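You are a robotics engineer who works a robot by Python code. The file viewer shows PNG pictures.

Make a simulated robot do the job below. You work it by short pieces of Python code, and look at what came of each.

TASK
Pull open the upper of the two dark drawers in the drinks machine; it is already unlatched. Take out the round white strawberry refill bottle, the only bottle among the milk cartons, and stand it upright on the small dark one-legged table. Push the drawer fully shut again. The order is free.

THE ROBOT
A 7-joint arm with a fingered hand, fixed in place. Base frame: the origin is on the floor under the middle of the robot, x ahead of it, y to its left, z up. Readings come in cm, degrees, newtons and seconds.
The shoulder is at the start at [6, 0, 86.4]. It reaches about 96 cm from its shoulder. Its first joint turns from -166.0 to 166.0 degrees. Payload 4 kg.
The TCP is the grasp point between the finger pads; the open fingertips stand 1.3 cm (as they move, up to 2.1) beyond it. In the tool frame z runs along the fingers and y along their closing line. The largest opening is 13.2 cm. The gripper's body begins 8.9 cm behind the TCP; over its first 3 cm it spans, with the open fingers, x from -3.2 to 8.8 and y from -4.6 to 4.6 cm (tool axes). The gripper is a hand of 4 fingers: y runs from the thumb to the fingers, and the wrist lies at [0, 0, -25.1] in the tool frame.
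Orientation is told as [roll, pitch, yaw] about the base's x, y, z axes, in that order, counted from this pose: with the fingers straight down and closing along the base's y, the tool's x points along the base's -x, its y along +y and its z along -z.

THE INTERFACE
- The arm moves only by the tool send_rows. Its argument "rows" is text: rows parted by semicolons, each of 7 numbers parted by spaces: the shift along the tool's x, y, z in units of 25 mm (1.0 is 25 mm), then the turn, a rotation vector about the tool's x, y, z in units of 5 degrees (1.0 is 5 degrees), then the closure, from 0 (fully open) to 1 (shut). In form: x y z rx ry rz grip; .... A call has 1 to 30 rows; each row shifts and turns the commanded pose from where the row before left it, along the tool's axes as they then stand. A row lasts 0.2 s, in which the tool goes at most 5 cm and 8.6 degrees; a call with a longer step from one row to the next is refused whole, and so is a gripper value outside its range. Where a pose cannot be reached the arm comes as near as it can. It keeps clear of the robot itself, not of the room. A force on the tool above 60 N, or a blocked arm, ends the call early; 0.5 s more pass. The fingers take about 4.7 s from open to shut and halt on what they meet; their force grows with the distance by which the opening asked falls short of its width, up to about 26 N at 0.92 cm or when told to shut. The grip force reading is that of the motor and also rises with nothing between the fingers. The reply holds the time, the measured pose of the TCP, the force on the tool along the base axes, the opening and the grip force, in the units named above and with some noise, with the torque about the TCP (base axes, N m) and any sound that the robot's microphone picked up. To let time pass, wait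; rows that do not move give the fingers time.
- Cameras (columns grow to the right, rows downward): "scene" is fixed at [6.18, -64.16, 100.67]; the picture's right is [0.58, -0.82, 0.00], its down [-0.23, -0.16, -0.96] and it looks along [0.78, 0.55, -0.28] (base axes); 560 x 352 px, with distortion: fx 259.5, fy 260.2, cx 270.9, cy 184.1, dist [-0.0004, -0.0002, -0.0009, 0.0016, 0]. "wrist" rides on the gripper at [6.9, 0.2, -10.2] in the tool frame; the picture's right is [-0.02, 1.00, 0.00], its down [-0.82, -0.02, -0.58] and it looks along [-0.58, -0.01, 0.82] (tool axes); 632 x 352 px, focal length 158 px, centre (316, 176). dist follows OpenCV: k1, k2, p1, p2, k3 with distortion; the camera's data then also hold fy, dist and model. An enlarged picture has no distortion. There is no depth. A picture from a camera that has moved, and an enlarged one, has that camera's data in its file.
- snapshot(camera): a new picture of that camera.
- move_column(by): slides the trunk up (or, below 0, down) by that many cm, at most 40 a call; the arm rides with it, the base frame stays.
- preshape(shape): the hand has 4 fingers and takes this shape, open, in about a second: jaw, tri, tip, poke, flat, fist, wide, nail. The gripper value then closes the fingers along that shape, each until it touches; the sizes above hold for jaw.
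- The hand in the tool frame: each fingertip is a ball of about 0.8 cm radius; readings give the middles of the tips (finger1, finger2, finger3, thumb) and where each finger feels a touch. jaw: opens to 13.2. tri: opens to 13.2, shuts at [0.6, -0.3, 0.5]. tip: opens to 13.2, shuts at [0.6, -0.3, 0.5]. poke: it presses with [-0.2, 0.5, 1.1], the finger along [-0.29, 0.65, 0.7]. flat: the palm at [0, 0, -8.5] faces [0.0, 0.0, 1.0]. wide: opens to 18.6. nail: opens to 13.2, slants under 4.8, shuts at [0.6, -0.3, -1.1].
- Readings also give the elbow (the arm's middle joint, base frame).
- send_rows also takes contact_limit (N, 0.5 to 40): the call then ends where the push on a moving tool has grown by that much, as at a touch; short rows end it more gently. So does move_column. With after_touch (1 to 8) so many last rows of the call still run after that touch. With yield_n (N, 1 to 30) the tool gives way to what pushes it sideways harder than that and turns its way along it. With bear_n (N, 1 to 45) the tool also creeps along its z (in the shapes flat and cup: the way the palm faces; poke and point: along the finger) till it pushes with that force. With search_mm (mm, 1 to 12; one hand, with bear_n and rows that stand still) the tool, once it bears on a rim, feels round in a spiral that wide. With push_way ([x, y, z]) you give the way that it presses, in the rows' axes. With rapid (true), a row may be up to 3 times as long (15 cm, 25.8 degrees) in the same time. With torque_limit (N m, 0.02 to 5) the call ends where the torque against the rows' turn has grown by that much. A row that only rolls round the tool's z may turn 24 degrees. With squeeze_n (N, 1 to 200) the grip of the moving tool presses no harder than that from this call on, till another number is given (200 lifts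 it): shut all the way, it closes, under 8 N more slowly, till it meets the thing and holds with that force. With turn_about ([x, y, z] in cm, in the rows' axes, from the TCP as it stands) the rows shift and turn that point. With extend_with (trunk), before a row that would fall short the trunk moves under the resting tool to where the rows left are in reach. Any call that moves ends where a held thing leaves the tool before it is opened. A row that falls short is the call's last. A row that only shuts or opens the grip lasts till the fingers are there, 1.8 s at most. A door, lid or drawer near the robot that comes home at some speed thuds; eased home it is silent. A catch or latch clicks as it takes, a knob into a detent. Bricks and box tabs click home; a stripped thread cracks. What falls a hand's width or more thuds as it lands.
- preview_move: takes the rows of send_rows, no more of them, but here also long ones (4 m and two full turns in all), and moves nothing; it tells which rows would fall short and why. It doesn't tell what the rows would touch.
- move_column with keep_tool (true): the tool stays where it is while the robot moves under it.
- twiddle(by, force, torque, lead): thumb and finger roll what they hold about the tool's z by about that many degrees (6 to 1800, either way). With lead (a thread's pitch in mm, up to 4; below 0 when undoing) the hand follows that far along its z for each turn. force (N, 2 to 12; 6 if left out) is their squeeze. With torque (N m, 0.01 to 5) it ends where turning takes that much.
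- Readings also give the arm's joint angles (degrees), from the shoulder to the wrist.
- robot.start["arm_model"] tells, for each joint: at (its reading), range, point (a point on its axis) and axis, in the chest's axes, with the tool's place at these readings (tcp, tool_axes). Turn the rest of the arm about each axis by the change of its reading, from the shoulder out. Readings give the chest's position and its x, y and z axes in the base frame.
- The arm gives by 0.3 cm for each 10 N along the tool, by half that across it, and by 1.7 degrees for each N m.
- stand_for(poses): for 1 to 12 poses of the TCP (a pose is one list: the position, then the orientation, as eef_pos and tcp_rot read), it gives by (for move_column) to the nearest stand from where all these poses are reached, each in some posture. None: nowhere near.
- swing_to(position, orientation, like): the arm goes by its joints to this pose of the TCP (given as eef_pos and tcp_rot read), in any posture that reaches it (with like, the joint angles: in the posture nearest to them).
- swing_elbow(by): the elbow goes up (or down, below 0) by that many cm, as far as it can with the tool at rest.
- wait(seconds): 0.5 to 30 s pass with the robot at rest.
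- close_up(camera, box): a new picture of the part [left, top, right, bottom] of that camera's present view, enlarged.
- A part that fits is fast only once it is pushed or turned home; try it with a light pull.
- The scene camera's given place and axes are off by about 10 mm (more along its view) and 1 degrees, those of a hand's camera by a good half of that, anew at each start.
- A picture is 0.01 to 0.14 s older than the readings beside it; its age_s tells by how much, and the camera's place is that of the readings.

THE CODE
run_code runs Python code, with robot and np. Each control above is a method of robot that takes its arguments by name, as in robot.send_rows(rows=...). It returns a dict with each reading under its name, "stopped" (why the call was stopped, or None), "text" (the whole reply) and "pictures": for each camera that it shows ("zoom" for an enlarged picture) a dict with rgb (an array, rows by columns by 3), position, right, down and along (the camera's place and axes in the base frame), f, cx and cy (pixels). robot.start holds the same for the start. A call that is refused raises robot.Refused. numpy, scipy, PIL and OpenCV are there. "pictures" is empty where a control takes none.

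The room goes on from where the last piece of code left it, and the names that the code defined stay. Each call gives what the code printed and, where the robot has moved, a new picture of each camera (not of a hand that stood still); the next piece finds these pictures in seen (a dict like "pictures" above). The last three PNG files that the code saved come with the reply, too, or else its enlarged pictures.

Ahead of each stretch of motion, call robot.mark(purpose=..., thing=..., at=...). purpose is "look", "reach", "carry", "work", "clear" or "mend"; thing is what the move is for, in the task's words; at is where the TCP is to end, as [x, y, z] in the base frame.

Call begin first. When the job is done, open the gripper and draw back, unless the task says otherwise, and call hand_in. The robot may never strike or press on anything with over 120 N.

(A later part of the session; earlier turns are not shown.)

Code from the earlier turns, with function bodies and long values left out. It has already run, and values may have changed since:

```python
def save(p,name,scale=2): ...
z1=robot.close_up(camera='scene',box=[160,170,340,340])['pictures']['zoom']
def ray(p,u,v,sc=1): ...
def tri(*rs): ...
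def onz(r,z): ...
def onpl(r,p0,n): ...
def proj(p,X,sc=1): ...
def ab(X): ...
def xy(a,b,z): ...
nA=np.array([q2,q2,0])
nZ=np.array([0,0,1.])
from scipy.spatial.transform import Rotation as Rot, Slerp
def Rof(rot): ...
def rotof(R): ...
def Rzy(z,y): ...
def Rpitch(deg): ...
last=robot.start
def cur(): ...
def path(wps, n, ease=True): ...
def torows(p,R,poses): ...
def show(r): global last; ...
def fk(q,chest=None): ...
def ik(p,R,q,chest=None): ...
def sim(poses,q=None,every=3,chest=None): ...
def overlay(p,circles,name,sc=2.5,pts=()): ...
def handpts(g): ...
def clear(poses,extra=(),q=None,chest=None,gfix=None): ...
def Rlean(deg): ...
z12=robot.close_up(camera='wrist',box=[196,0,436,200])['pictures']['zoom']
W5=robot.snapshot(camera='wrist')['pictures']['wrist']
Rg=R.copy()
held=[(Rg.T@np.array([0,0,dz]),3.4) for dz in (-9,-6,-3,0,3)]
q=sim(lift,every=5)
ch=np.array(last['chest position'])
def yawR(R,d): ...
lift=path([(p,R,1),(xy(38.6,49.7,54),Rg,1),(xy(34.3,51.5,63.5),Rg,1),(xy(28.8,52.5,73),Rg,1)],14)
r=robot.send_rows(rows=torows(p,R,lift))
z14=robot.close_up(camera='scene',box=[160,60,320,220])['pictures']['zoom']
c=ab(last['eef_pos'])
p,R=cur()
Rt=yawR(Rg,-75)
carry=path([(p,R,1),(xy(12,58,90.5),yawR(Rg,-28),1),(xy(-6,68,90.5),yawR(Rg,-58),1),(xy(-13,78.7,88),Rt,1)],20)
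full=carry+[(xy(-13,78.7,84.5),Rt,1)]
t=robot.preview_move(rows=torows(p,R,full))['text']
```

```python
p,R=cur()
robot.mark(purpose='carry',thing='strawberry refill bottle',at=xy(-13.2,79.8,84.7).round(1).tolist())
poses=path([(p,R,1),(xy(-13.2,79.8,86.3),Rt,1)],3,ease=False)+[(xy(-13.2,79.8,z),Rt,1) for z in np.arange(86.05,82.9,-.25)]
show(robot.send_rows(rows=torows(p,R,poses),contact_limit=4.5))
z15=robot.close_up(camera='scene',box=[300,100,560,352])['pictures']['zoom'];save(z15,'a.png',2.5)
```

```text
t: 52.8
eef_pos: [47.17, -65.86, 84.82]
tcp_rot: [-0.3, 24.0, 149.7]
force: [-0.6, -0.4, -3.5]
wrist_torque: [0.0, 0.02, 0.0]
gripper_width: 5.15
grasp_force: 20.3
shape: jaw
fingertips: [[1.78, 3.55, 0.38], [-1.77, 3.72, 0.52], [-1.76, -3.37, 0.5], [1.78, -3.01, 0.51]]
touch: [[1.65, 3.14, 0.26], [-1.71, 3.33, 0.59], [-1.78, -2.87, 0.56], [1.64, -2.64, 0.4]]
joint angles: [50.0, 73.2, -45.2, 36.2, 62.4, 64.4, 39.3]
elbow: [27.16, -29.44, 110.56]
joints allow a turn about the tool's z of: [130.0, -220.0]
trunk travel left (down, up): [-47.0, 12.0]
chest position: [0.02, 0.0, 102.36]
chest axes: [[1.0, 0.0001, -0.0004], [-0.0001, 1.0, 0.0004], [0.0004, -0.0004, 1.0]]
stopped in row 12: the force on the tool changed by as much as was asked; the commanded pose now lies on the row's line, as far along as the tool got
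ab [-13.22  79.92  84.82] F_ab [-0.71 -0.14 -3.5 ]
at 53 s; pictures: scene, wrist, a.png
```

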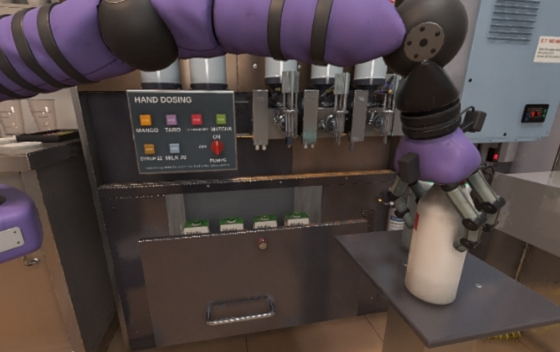

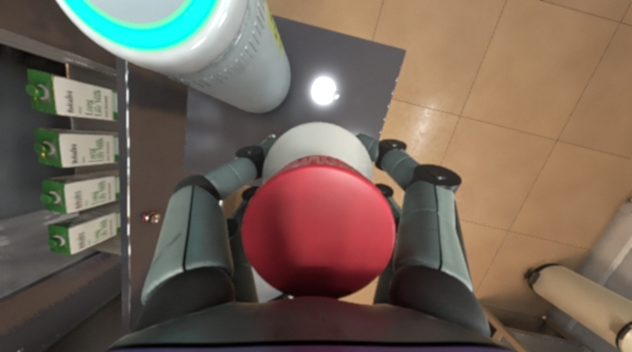

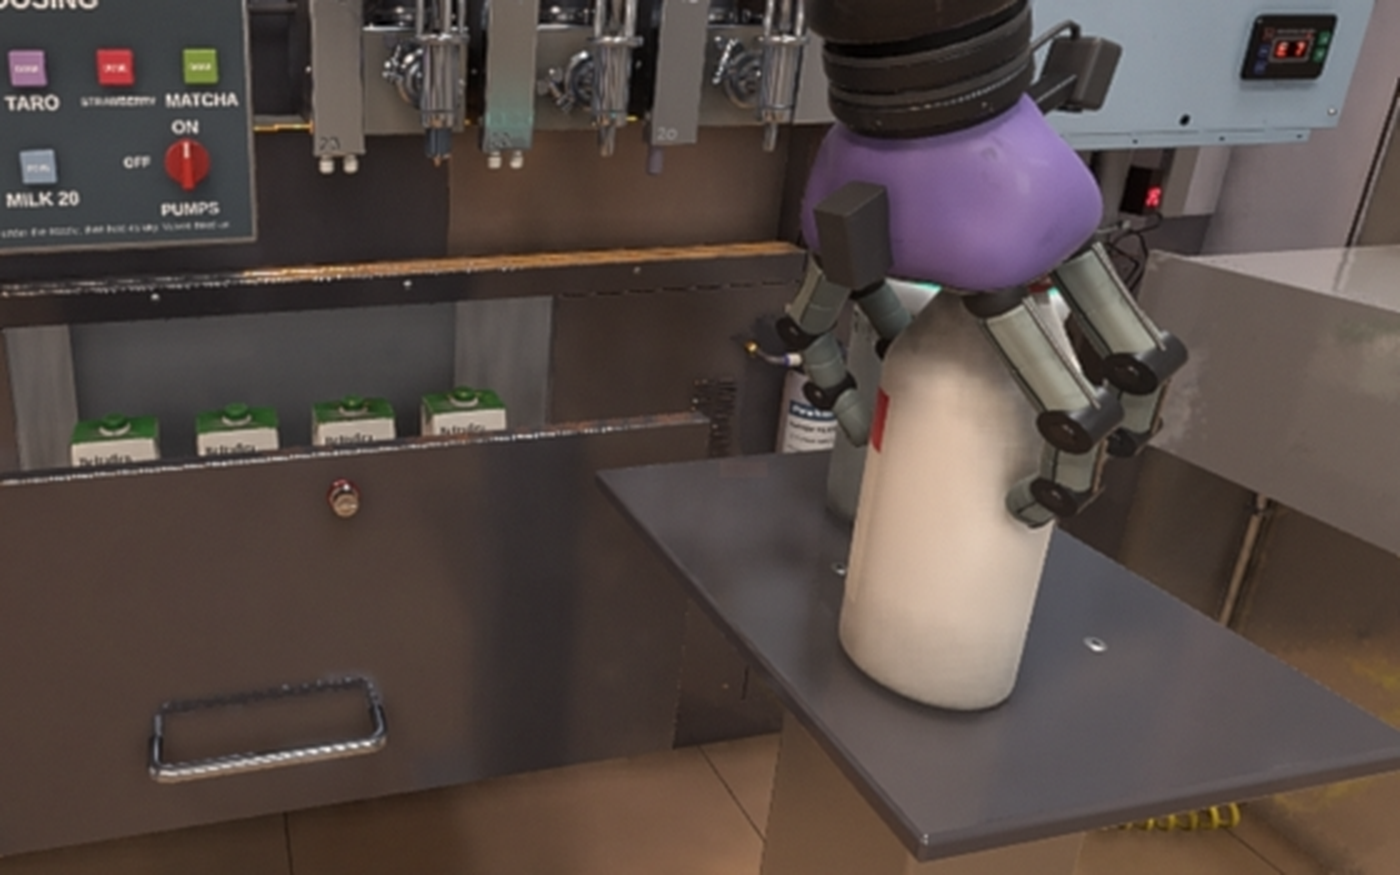

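```python
p,R=cur()
back=-R[:,2].copy();back[2]=0;back/=np.linalg.norm(back)
Rp=Rlean(70);gr=.28
sl=Slerp([0,1],Rot.from_matrix([R,Rp]))
wps=[(p,R,gr),(p+back*9+nZ*2,R,gr),(xy(-8,56,78),sl(.4).as_matrix(),.45),(xy(5,51,61),sl(.85).as_matrix(),.65),(xy(14.5,51,57),Rp,.7)]
poses=path(wps,24)
push=path([wps[-1],(xy(52.5,51,57),Rp,.7)],6)
sim(poses+push);clear(poses);clear(poses+push)
print(robot.preview_move(rows=torows(p,R,poses+push))['text'])
```

```text
0 tcp [-13.  79.  85.] q [ 50.  72. -45.  38.  62.  64.  38.] el [ -1.  40. 111.] wr [-16.  70. 108.] 0.0
3 tcp [-15.  73.  87.] q [ 46.  61. -44.  62.  64.  59.  24.] el [  1.  38. 118.] wr [-18.  64. 110.] 0.0
6 tcp [-14.  65.  85.] q [ 49.  51. -37.  86.  71.  56.  -5.] el [  0.  34. 124.] wr [-21.  55. 107.] 0.0
9 tcp [-10.  58.  80.] q [ 56.  49. -28. 101.  79.  59. -35.] el [ -3.  33. 124.] wr [-22.  47. 100.] 0.0
12 tcp [-6. 54. 74.] q [ 62.  57. -21. 103.  81.  66. -55.] el [ -7.  35. 119.] wr [-22.  45.  91.] 0.0
15 tcp [-0. 52. 67.] q [ 65.  71. -15.  96.  80.  72. -69.] el [ -9.  38. 111.] wr [-20.  45.  81.] 0.0
18 tcp [ 6. 51. 60.] q [ 63.  84. -10.  83.  76.  77. -75.] el [ -8.  39. 102.] wr [-17.  48.  71.] 0.0
21 tcp [13. 51. 57.] q [ 59.  92.  -6.  74.  75.  78. -77.] el [-5. 40. 97.] wr [-11.  50.  66.] 0.0
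24 tcp [17. 51. 57.] q [ 55.  93.  -3.  74.  76.  76. -77.] el [-3. 40. 97.] wr [-6. 51. 66.] 0.0
27 tcp [45. 51. 57.] q [ 34.  95.  12.  70.  92.  56. -74.] el [12. 40. 96.] wr [21. 51. 66.] 0.0
29 tcp [53. 51. 57.] q [ 26.  98.  15.  60.  93.  51. -68.] el [17. 38. 94.] wr [29. 51. 66.] 0.0
{'front': (2.8, 23, 'h2'), 'table': (8.8, 0, 'h1'), 'jar': (1.7, 0, 'h2')}
{'knob': (9.0, 29, 'fore'), 'ledge': (3.8, 29, 'h10'), 'front': (-4.8, 27, 'fore'), 'cartons': (-1.0, 29, 'h6'), 'table': (8.8, 0, 'h1'), 'jar': (1.7, 0, 'h2')}
every row is in reach
fingertips at the last pose, as now bent (base frame): [[76.6, -0.7, 58.4], [75.9, -1.7, 55.0], [70.9, 3.3, 55.0], [72.0, 3.9, 58.4]]
at 53 s; pictures: scene, wrist
```

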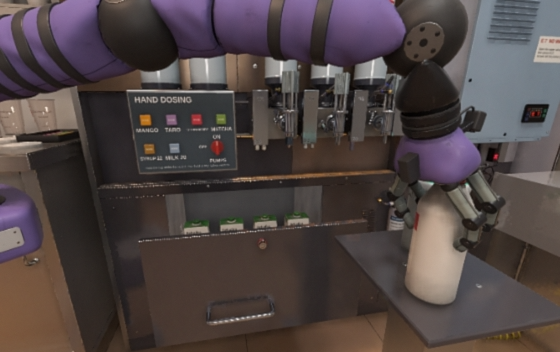

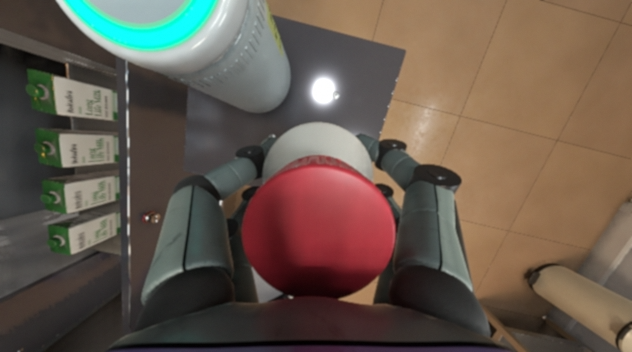

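```python
robot.mark(purpose='clear',thing='strawberry refill bottle',at=(p+back*9+nZ*3.5).round(1).tolist())
r=robot.send_rows(rows='0 0 0 0 0 0 %.2f'%gr);show(r)
if r['gripper_width']>8.7 and not r.get('touch'):
    p,R=cur()
    wps[0]=(p,R,gr);wps[1]=(p+back*9+nZ*3.5,R,gr)
    robot.mark(purpose='reach',thing='front of the upper drawer',at=wps[-1][0].round(1).tolist())
    show(robot.send_rows(rows=torows(p,R,path(wps,24))))
z15=robot.close_up(camera='scene',box=[300,100,560,352])['pictures']['zoom'];save(z15,'a.png',2.5)
```

```text
t: 54.4
eef_pos: [47.21, -65.66, 84.74]
tcp_rot: [-0.2, 24.1, 149.8]
force: [-0.6, -0.1, 0.7]
mean force: [0.11, 0.06, -0.64]
wrist_torque: [-0.01, 0.01, 0.02]
gripper_width: 9.49
grasp_force: 0.0
shape: jaw
fingertips: [[1.77, 5.56, 0.48], [-1.71, 5.53, 0.48], [-1.84, -5.47, 0.51], [1.75, -5.48, 0.52]]
joint angles: [49.8, 73.1, -45.2, 36.4, 62.3, 64.2, 39.2]
elbow: [27.2, -29.11, 110.52]
joints allow a turn about the tool's z of: [130.0, -220.0]
trunk travel left (down, up): [-47.0, 12.0]
chest position: [0.0, 0.02, 102.36]
chest axes: [[1.0, 0.0001, -0.0002], [-0.0001, 1.0, 0.0001], [0.0002, -0.0001, 1.0]]
ab [-13.05  79.81  84.74] F_ab [-0.49 -0.35  0.7 ]
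t: 59.6
eef_pos: [46.36, -25.83, 57.02]
tcp_rot: [-0.6, 70.1, -135.7]
force: [-0.7, 0.4, -0.7]
wrist_torque: [0.03, -0.01, -0.02]
gripper_width: 4.11
grasp_force: 0.1
shape: jaw
fingertips: [[1.75, 2.82, 0.53], [-1.82, 2.77, 0.54], [-1.87, -2.8, 0.51], [1.75, -2.82, 0.63]]
joint angles: [57.0, 93.6, -5.6, 72.0, 75.7, 78.8, -76.6]
elbow: [25.68, -30.79, 96.54]
joints allow a turn about the tool's z of: [250.0, -100.0]
trunk travel left (down, up): [-47.0, 12.0]
chest position: [0.02, -0.02, 102.72]
chest axes: [[1.0, 0.0001, -0.0001], [-0.0001, 1.0, 0.0001], [0.0001, -0.0001, 1.0]]
ab [14.52 51.05 57.02] F_ab [-0.21 -0.78 -0.7 ]
at 60 s; pictures: scene, wrist, a.png
```

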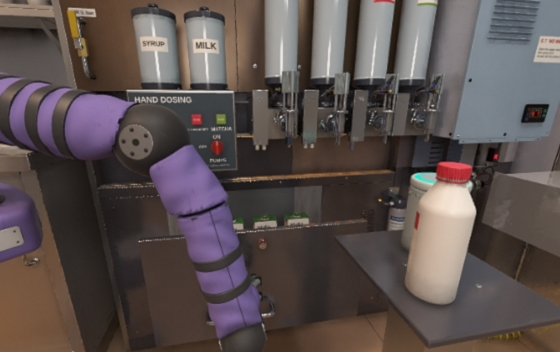

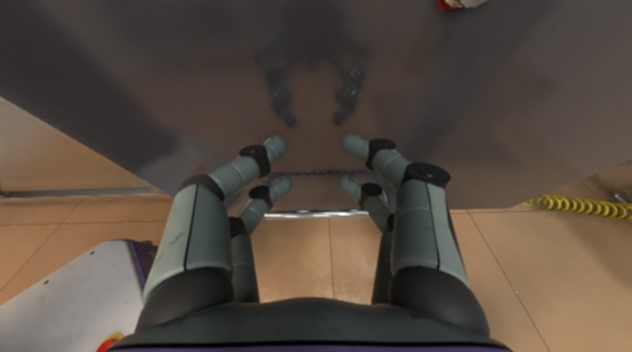

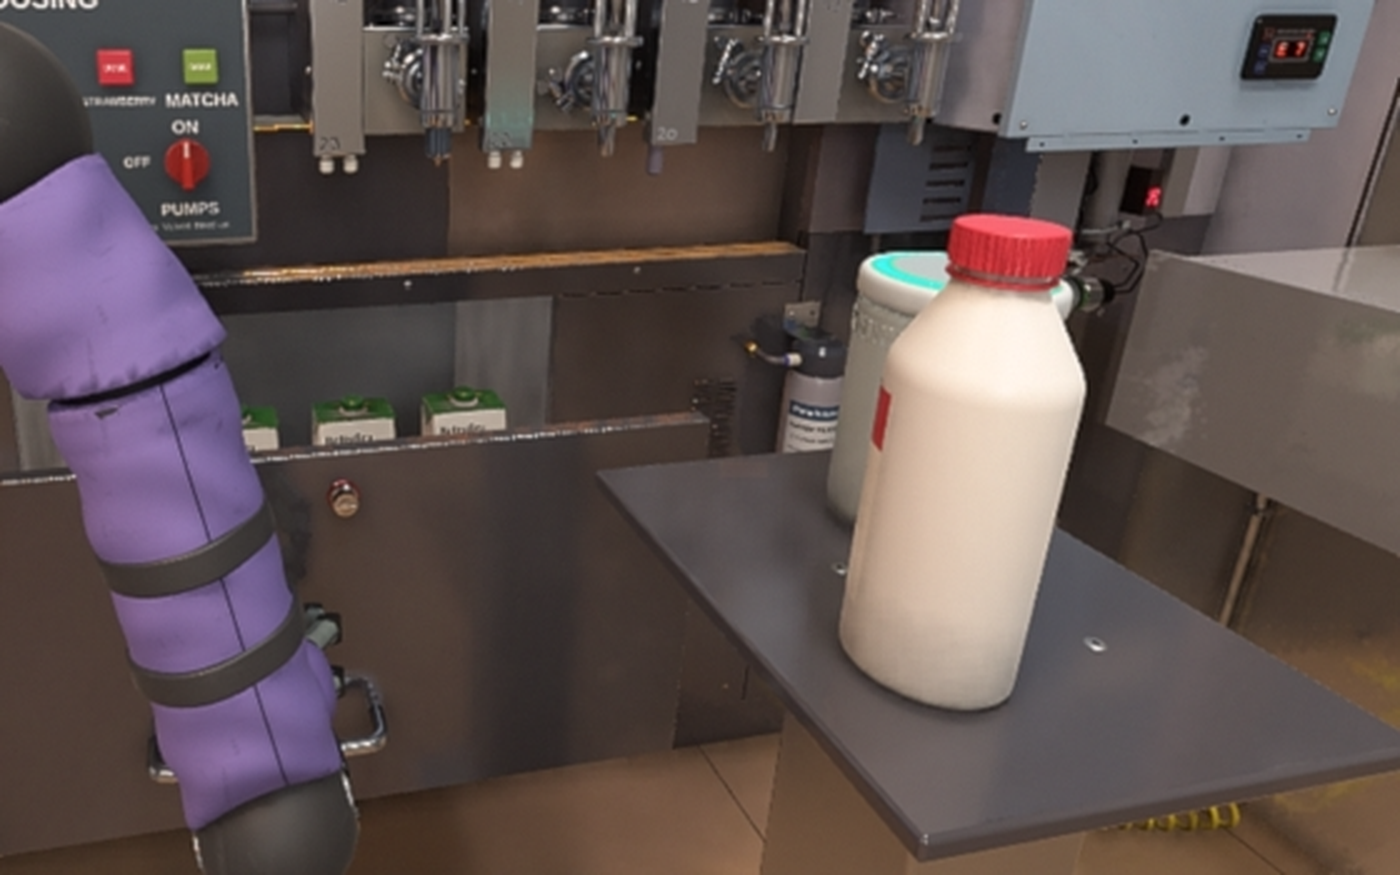

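```python
p,R=cur()
robot.mark(purpose='work',thing='upper drawer: push shut',at=xy(51.1,51,57).round(1).tolist())
st=np.array([.6,.8,.7,.5,.5,.5,.8,1.2]+[1.6]*15+[1.4,1.1,.8,.55])
aa=ab(p)[0]+np.cumsum(st);print(aa[-1])
r=robot.send_rows(rows=torows(p,R,[(xy(a,51,57),Rp,.7) for a in aa]));show(r)
if not r['stopped']:
    p,R=cur()
    show(robot.send_rows(rows=torows(p,R,[(p+nA*d,R,.7) for d in np.arange(.3,5.5,.3)]),contact_limit=16))
W8=robot.snapshot(camera='wrist')['pictures']['wrist'];save(W8,'b.png',2.5)
z16=robot.close_up(camera='scene',box=[160,170,340,340])['pictures']['zoom'];save(z16,'a.png',1.5)
```

```text
47.966902217759824
t: 65.4
eef_pos: [69.71, -2.36, 57.07]
tcp_rot: [0.0, 70.1, -135.3]
force: [-4.6, -3.5, -0.4]
wrist_torque: [0.02, -0.05, -0.11]
gripper_width: 4.05
grasp_force: 0.0
shape: jaw
fingertips: [[1.75, 2.82, 0.53], [-1.82, 2.77, 0.54], [-1.87, -2.8, 0.51], [1.89, -2.84, 0.47]]
touch: [[2.31, 2.69, 1.42], -, -, [2.26, -3.08, 1.44]]
joint angles: [30.5, 95.5, 13.3, 66.9, 93.2, 54.4, -72.7]
elbow: [37.64, -17.73, 95.28]
joints allow a turn about the tool's z of: [240.0, -100.0]
trunk travel left (down, up): [-47.0, 12.0]
chest position: [0.1, 0.03, 102.23]
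chest axes: [[1.0, 0.0001, -0.0001], [-0.0001, 1.0, 0.0], [0.0001, 0.0, 1.0]]
ab [47.62 50.96 57.07] F_ab [-5.73 -0.78 -0.4 ]
t: 68.7
eef_pos: [72.08, 0.03, 56.98]
tcp_rot: [-0.1, 70.1, -135.3]
force: [0.6, -0.3, -0.9]
wrist_torque: [0.0, -0.03, 0.01]
gripper_width: 3.13
grasp_force: 6.8
shape: jaw
fingertips: [[1.79, 1.65, 0.24], [-1.9, 1.75, 0.18], [-1.78, -1.73, 0.15], [1.68, -1.98, 0.29]]
joint angles: [27.4, 97.0, 14.6, 62.2, 93.3, 52.3, -69.7]
elbow: [38.37, -15.78, 94.23]
joints allow a turn about the tool's z of: [240.0, -100.0]
trunk travel left (down, up): [-46.9, 12.1]
chest position: [0.12, 0.03, 102.23]
chest axes: [[1.0, 0.0, -0.0003], [0.0, 1.0, 0.0], [0.0003, 0.0, 1.0]]
heard: click
stopped in row 14: the force on the tool changed by as much as was asked; the commanded pose now lies on the row's line, as far along as the tool got
ab [50.99 50.95 56.98] F_ab [ 0.21  0.64 -0.9 ]
at 69 s; pictures: scene, wrist, b.png, a.png
```

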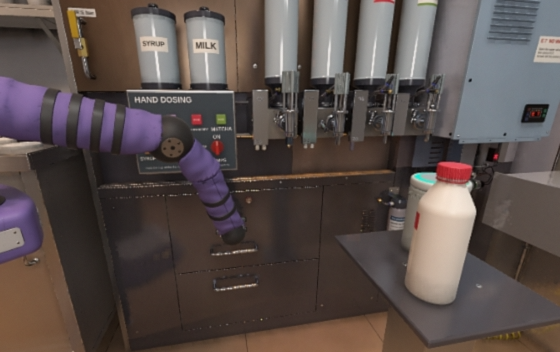

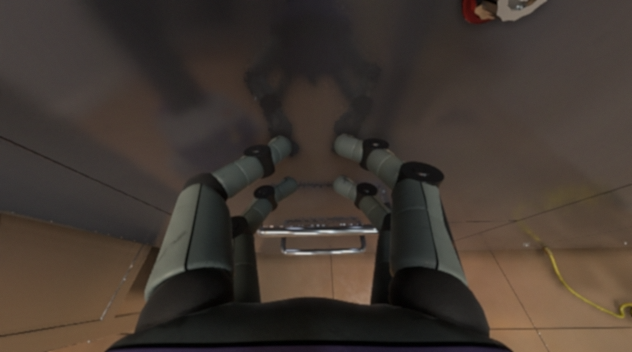

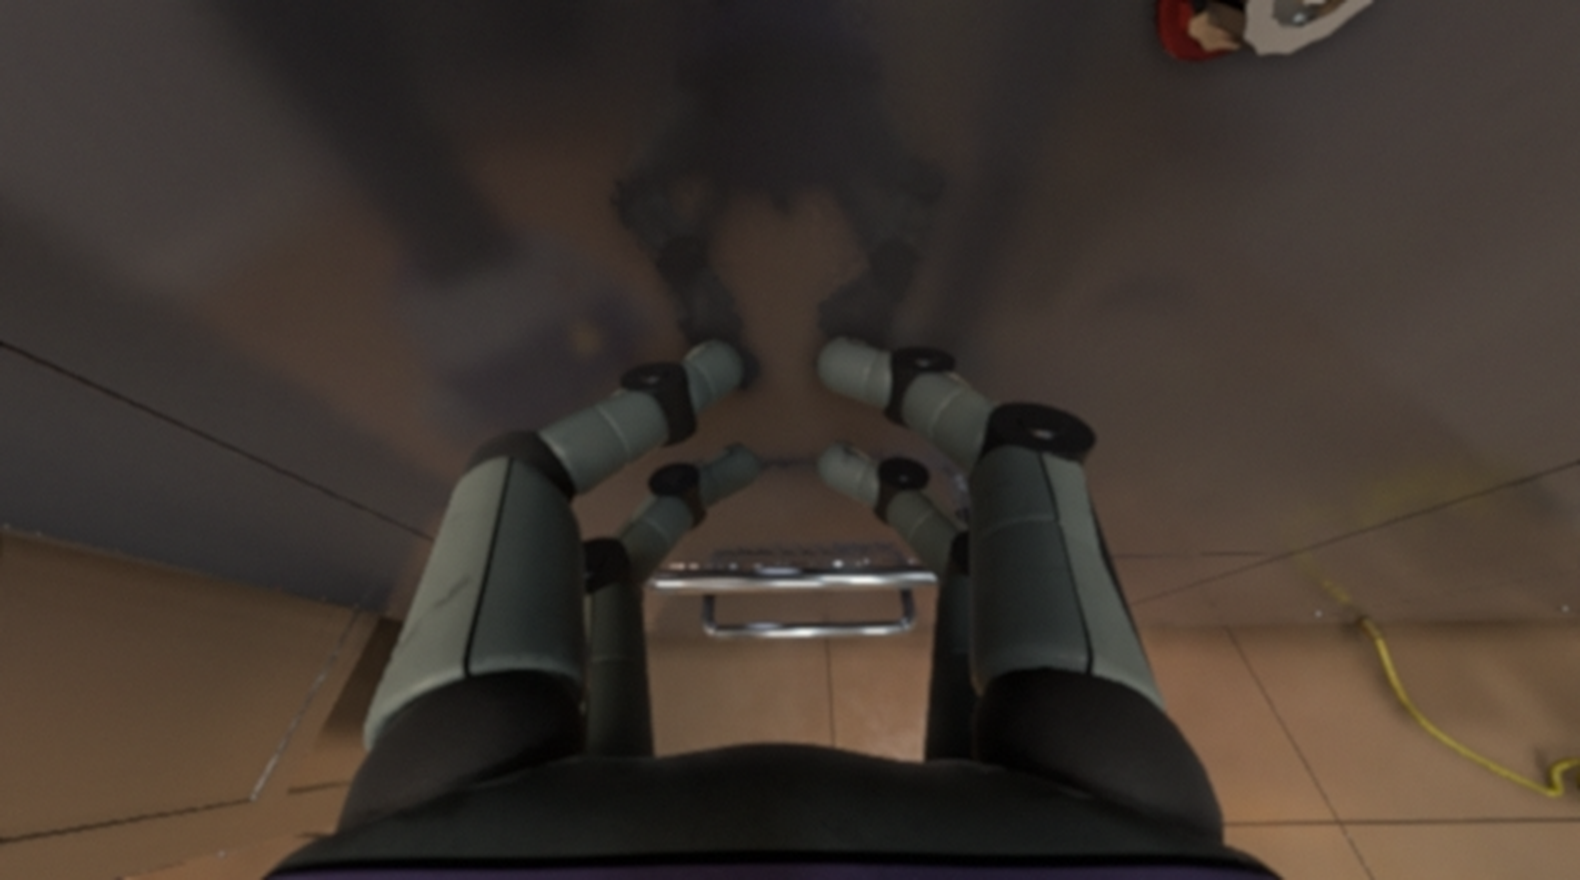

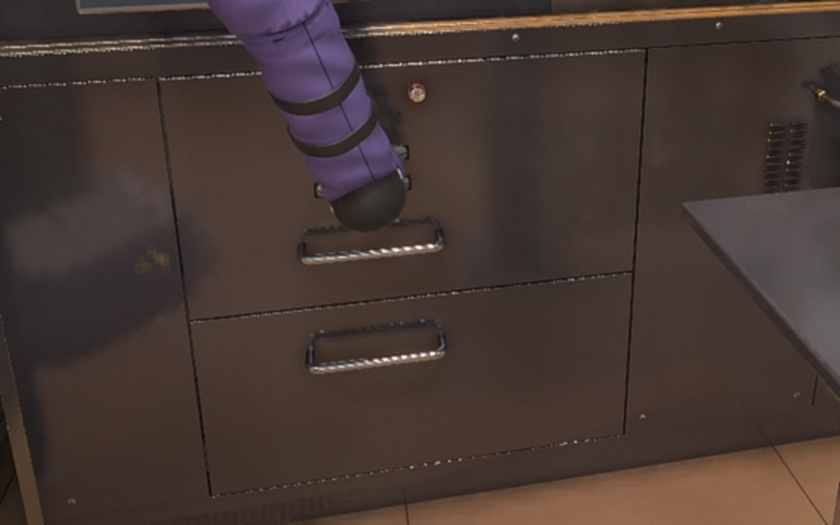

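```python
p,R=cur()
T=xy(32,51,62)
robot.mark(purpose='clear',thing='upper drawer',at=T.round(1).tolist())
show(robot.send_rows(rows=torows(p,R,path([(p,R,.75),(xy(49.5,51,57.2),R,.7),(T,R,0)],16))))
z17=robot.close_up(camera='scene',box=[160,170,340,340])['pictures']['zoom'];save(z17,'a.png',1.5)
z18=robot.close_up(camera='scene',box=[320,160,560,352])['pictures']['zoom'];save(z18,'b.png',1.5)
import cv2
def gray(z,b): return cv2.cvtColor(np.asarray(z['rgb']).astype(np.uint8),cv2.COLOR_RGB2GRAY)[b[1]:b[3],b[0]:b[2]].astype(np.float32)
for b in ([262,46,294,78],[400,18,448,66]): print(cv2.phaseCorrelate(gray(z1,b),gray(z17,b)))
```

```text
t: 73.4
eef_pos: [58.79, -13.45, 61.99]
tcp_rot: [0.0, 70.0, -135.2]
force: [-0.4, -0.3, 0.7]
wrist_torque: [0.03, 0.02, 0.01]
gripper_width: 13.2
grasp_force: 0.1
shape: jaw
fingertips: [[1.74, 7.46, 0.53], [-1.82, 7.37, 0.63], [-1.83, -7.45, 0.59], [1.82, -7.39, 0.69]]
joint angles: [45.5, 84.4, 7.2, 85.2, 85.0, 63.3, -78.3]
elbow: [32.87, -26.06, 102.21]
joints allow a turn about the tool's z of: [250.0, -90.0]
trunk travel left (down, up): [-46.9, 12.1]
chest position: [0.11, 0.03, 102.23]
chest axes: [[1.0, 0.0, -0.0002], [0.0, 1.0, 0.0], [0.0002, 0.0, 1.0]]
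ab [32.06 51.08 61.99] F_ab [-0.49 -0.07  0.7 ]
((0.3380044226825376, -0.38738391505850345), 1.0246641910634935)
((0.036870473329582154, -0.04183650072471323), 0.9617000898967186)
at 73 s; pictures: scene, wrist, a.png, b.png
```

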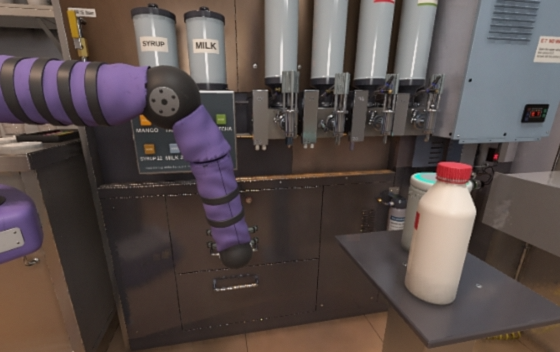

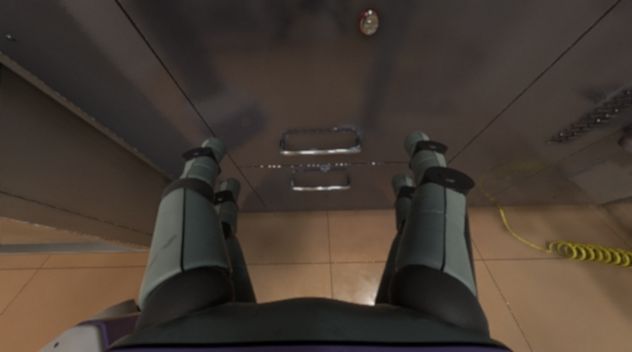

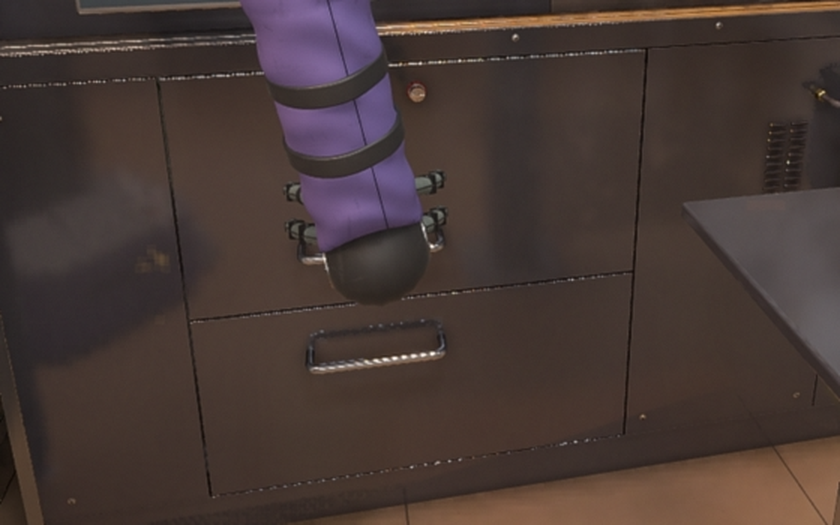

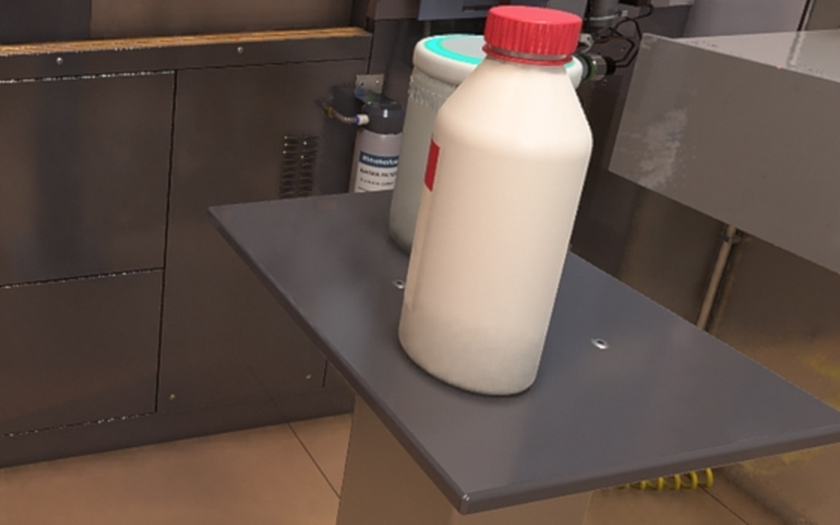

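Request:
hand_in()

```text
Handed in.
```

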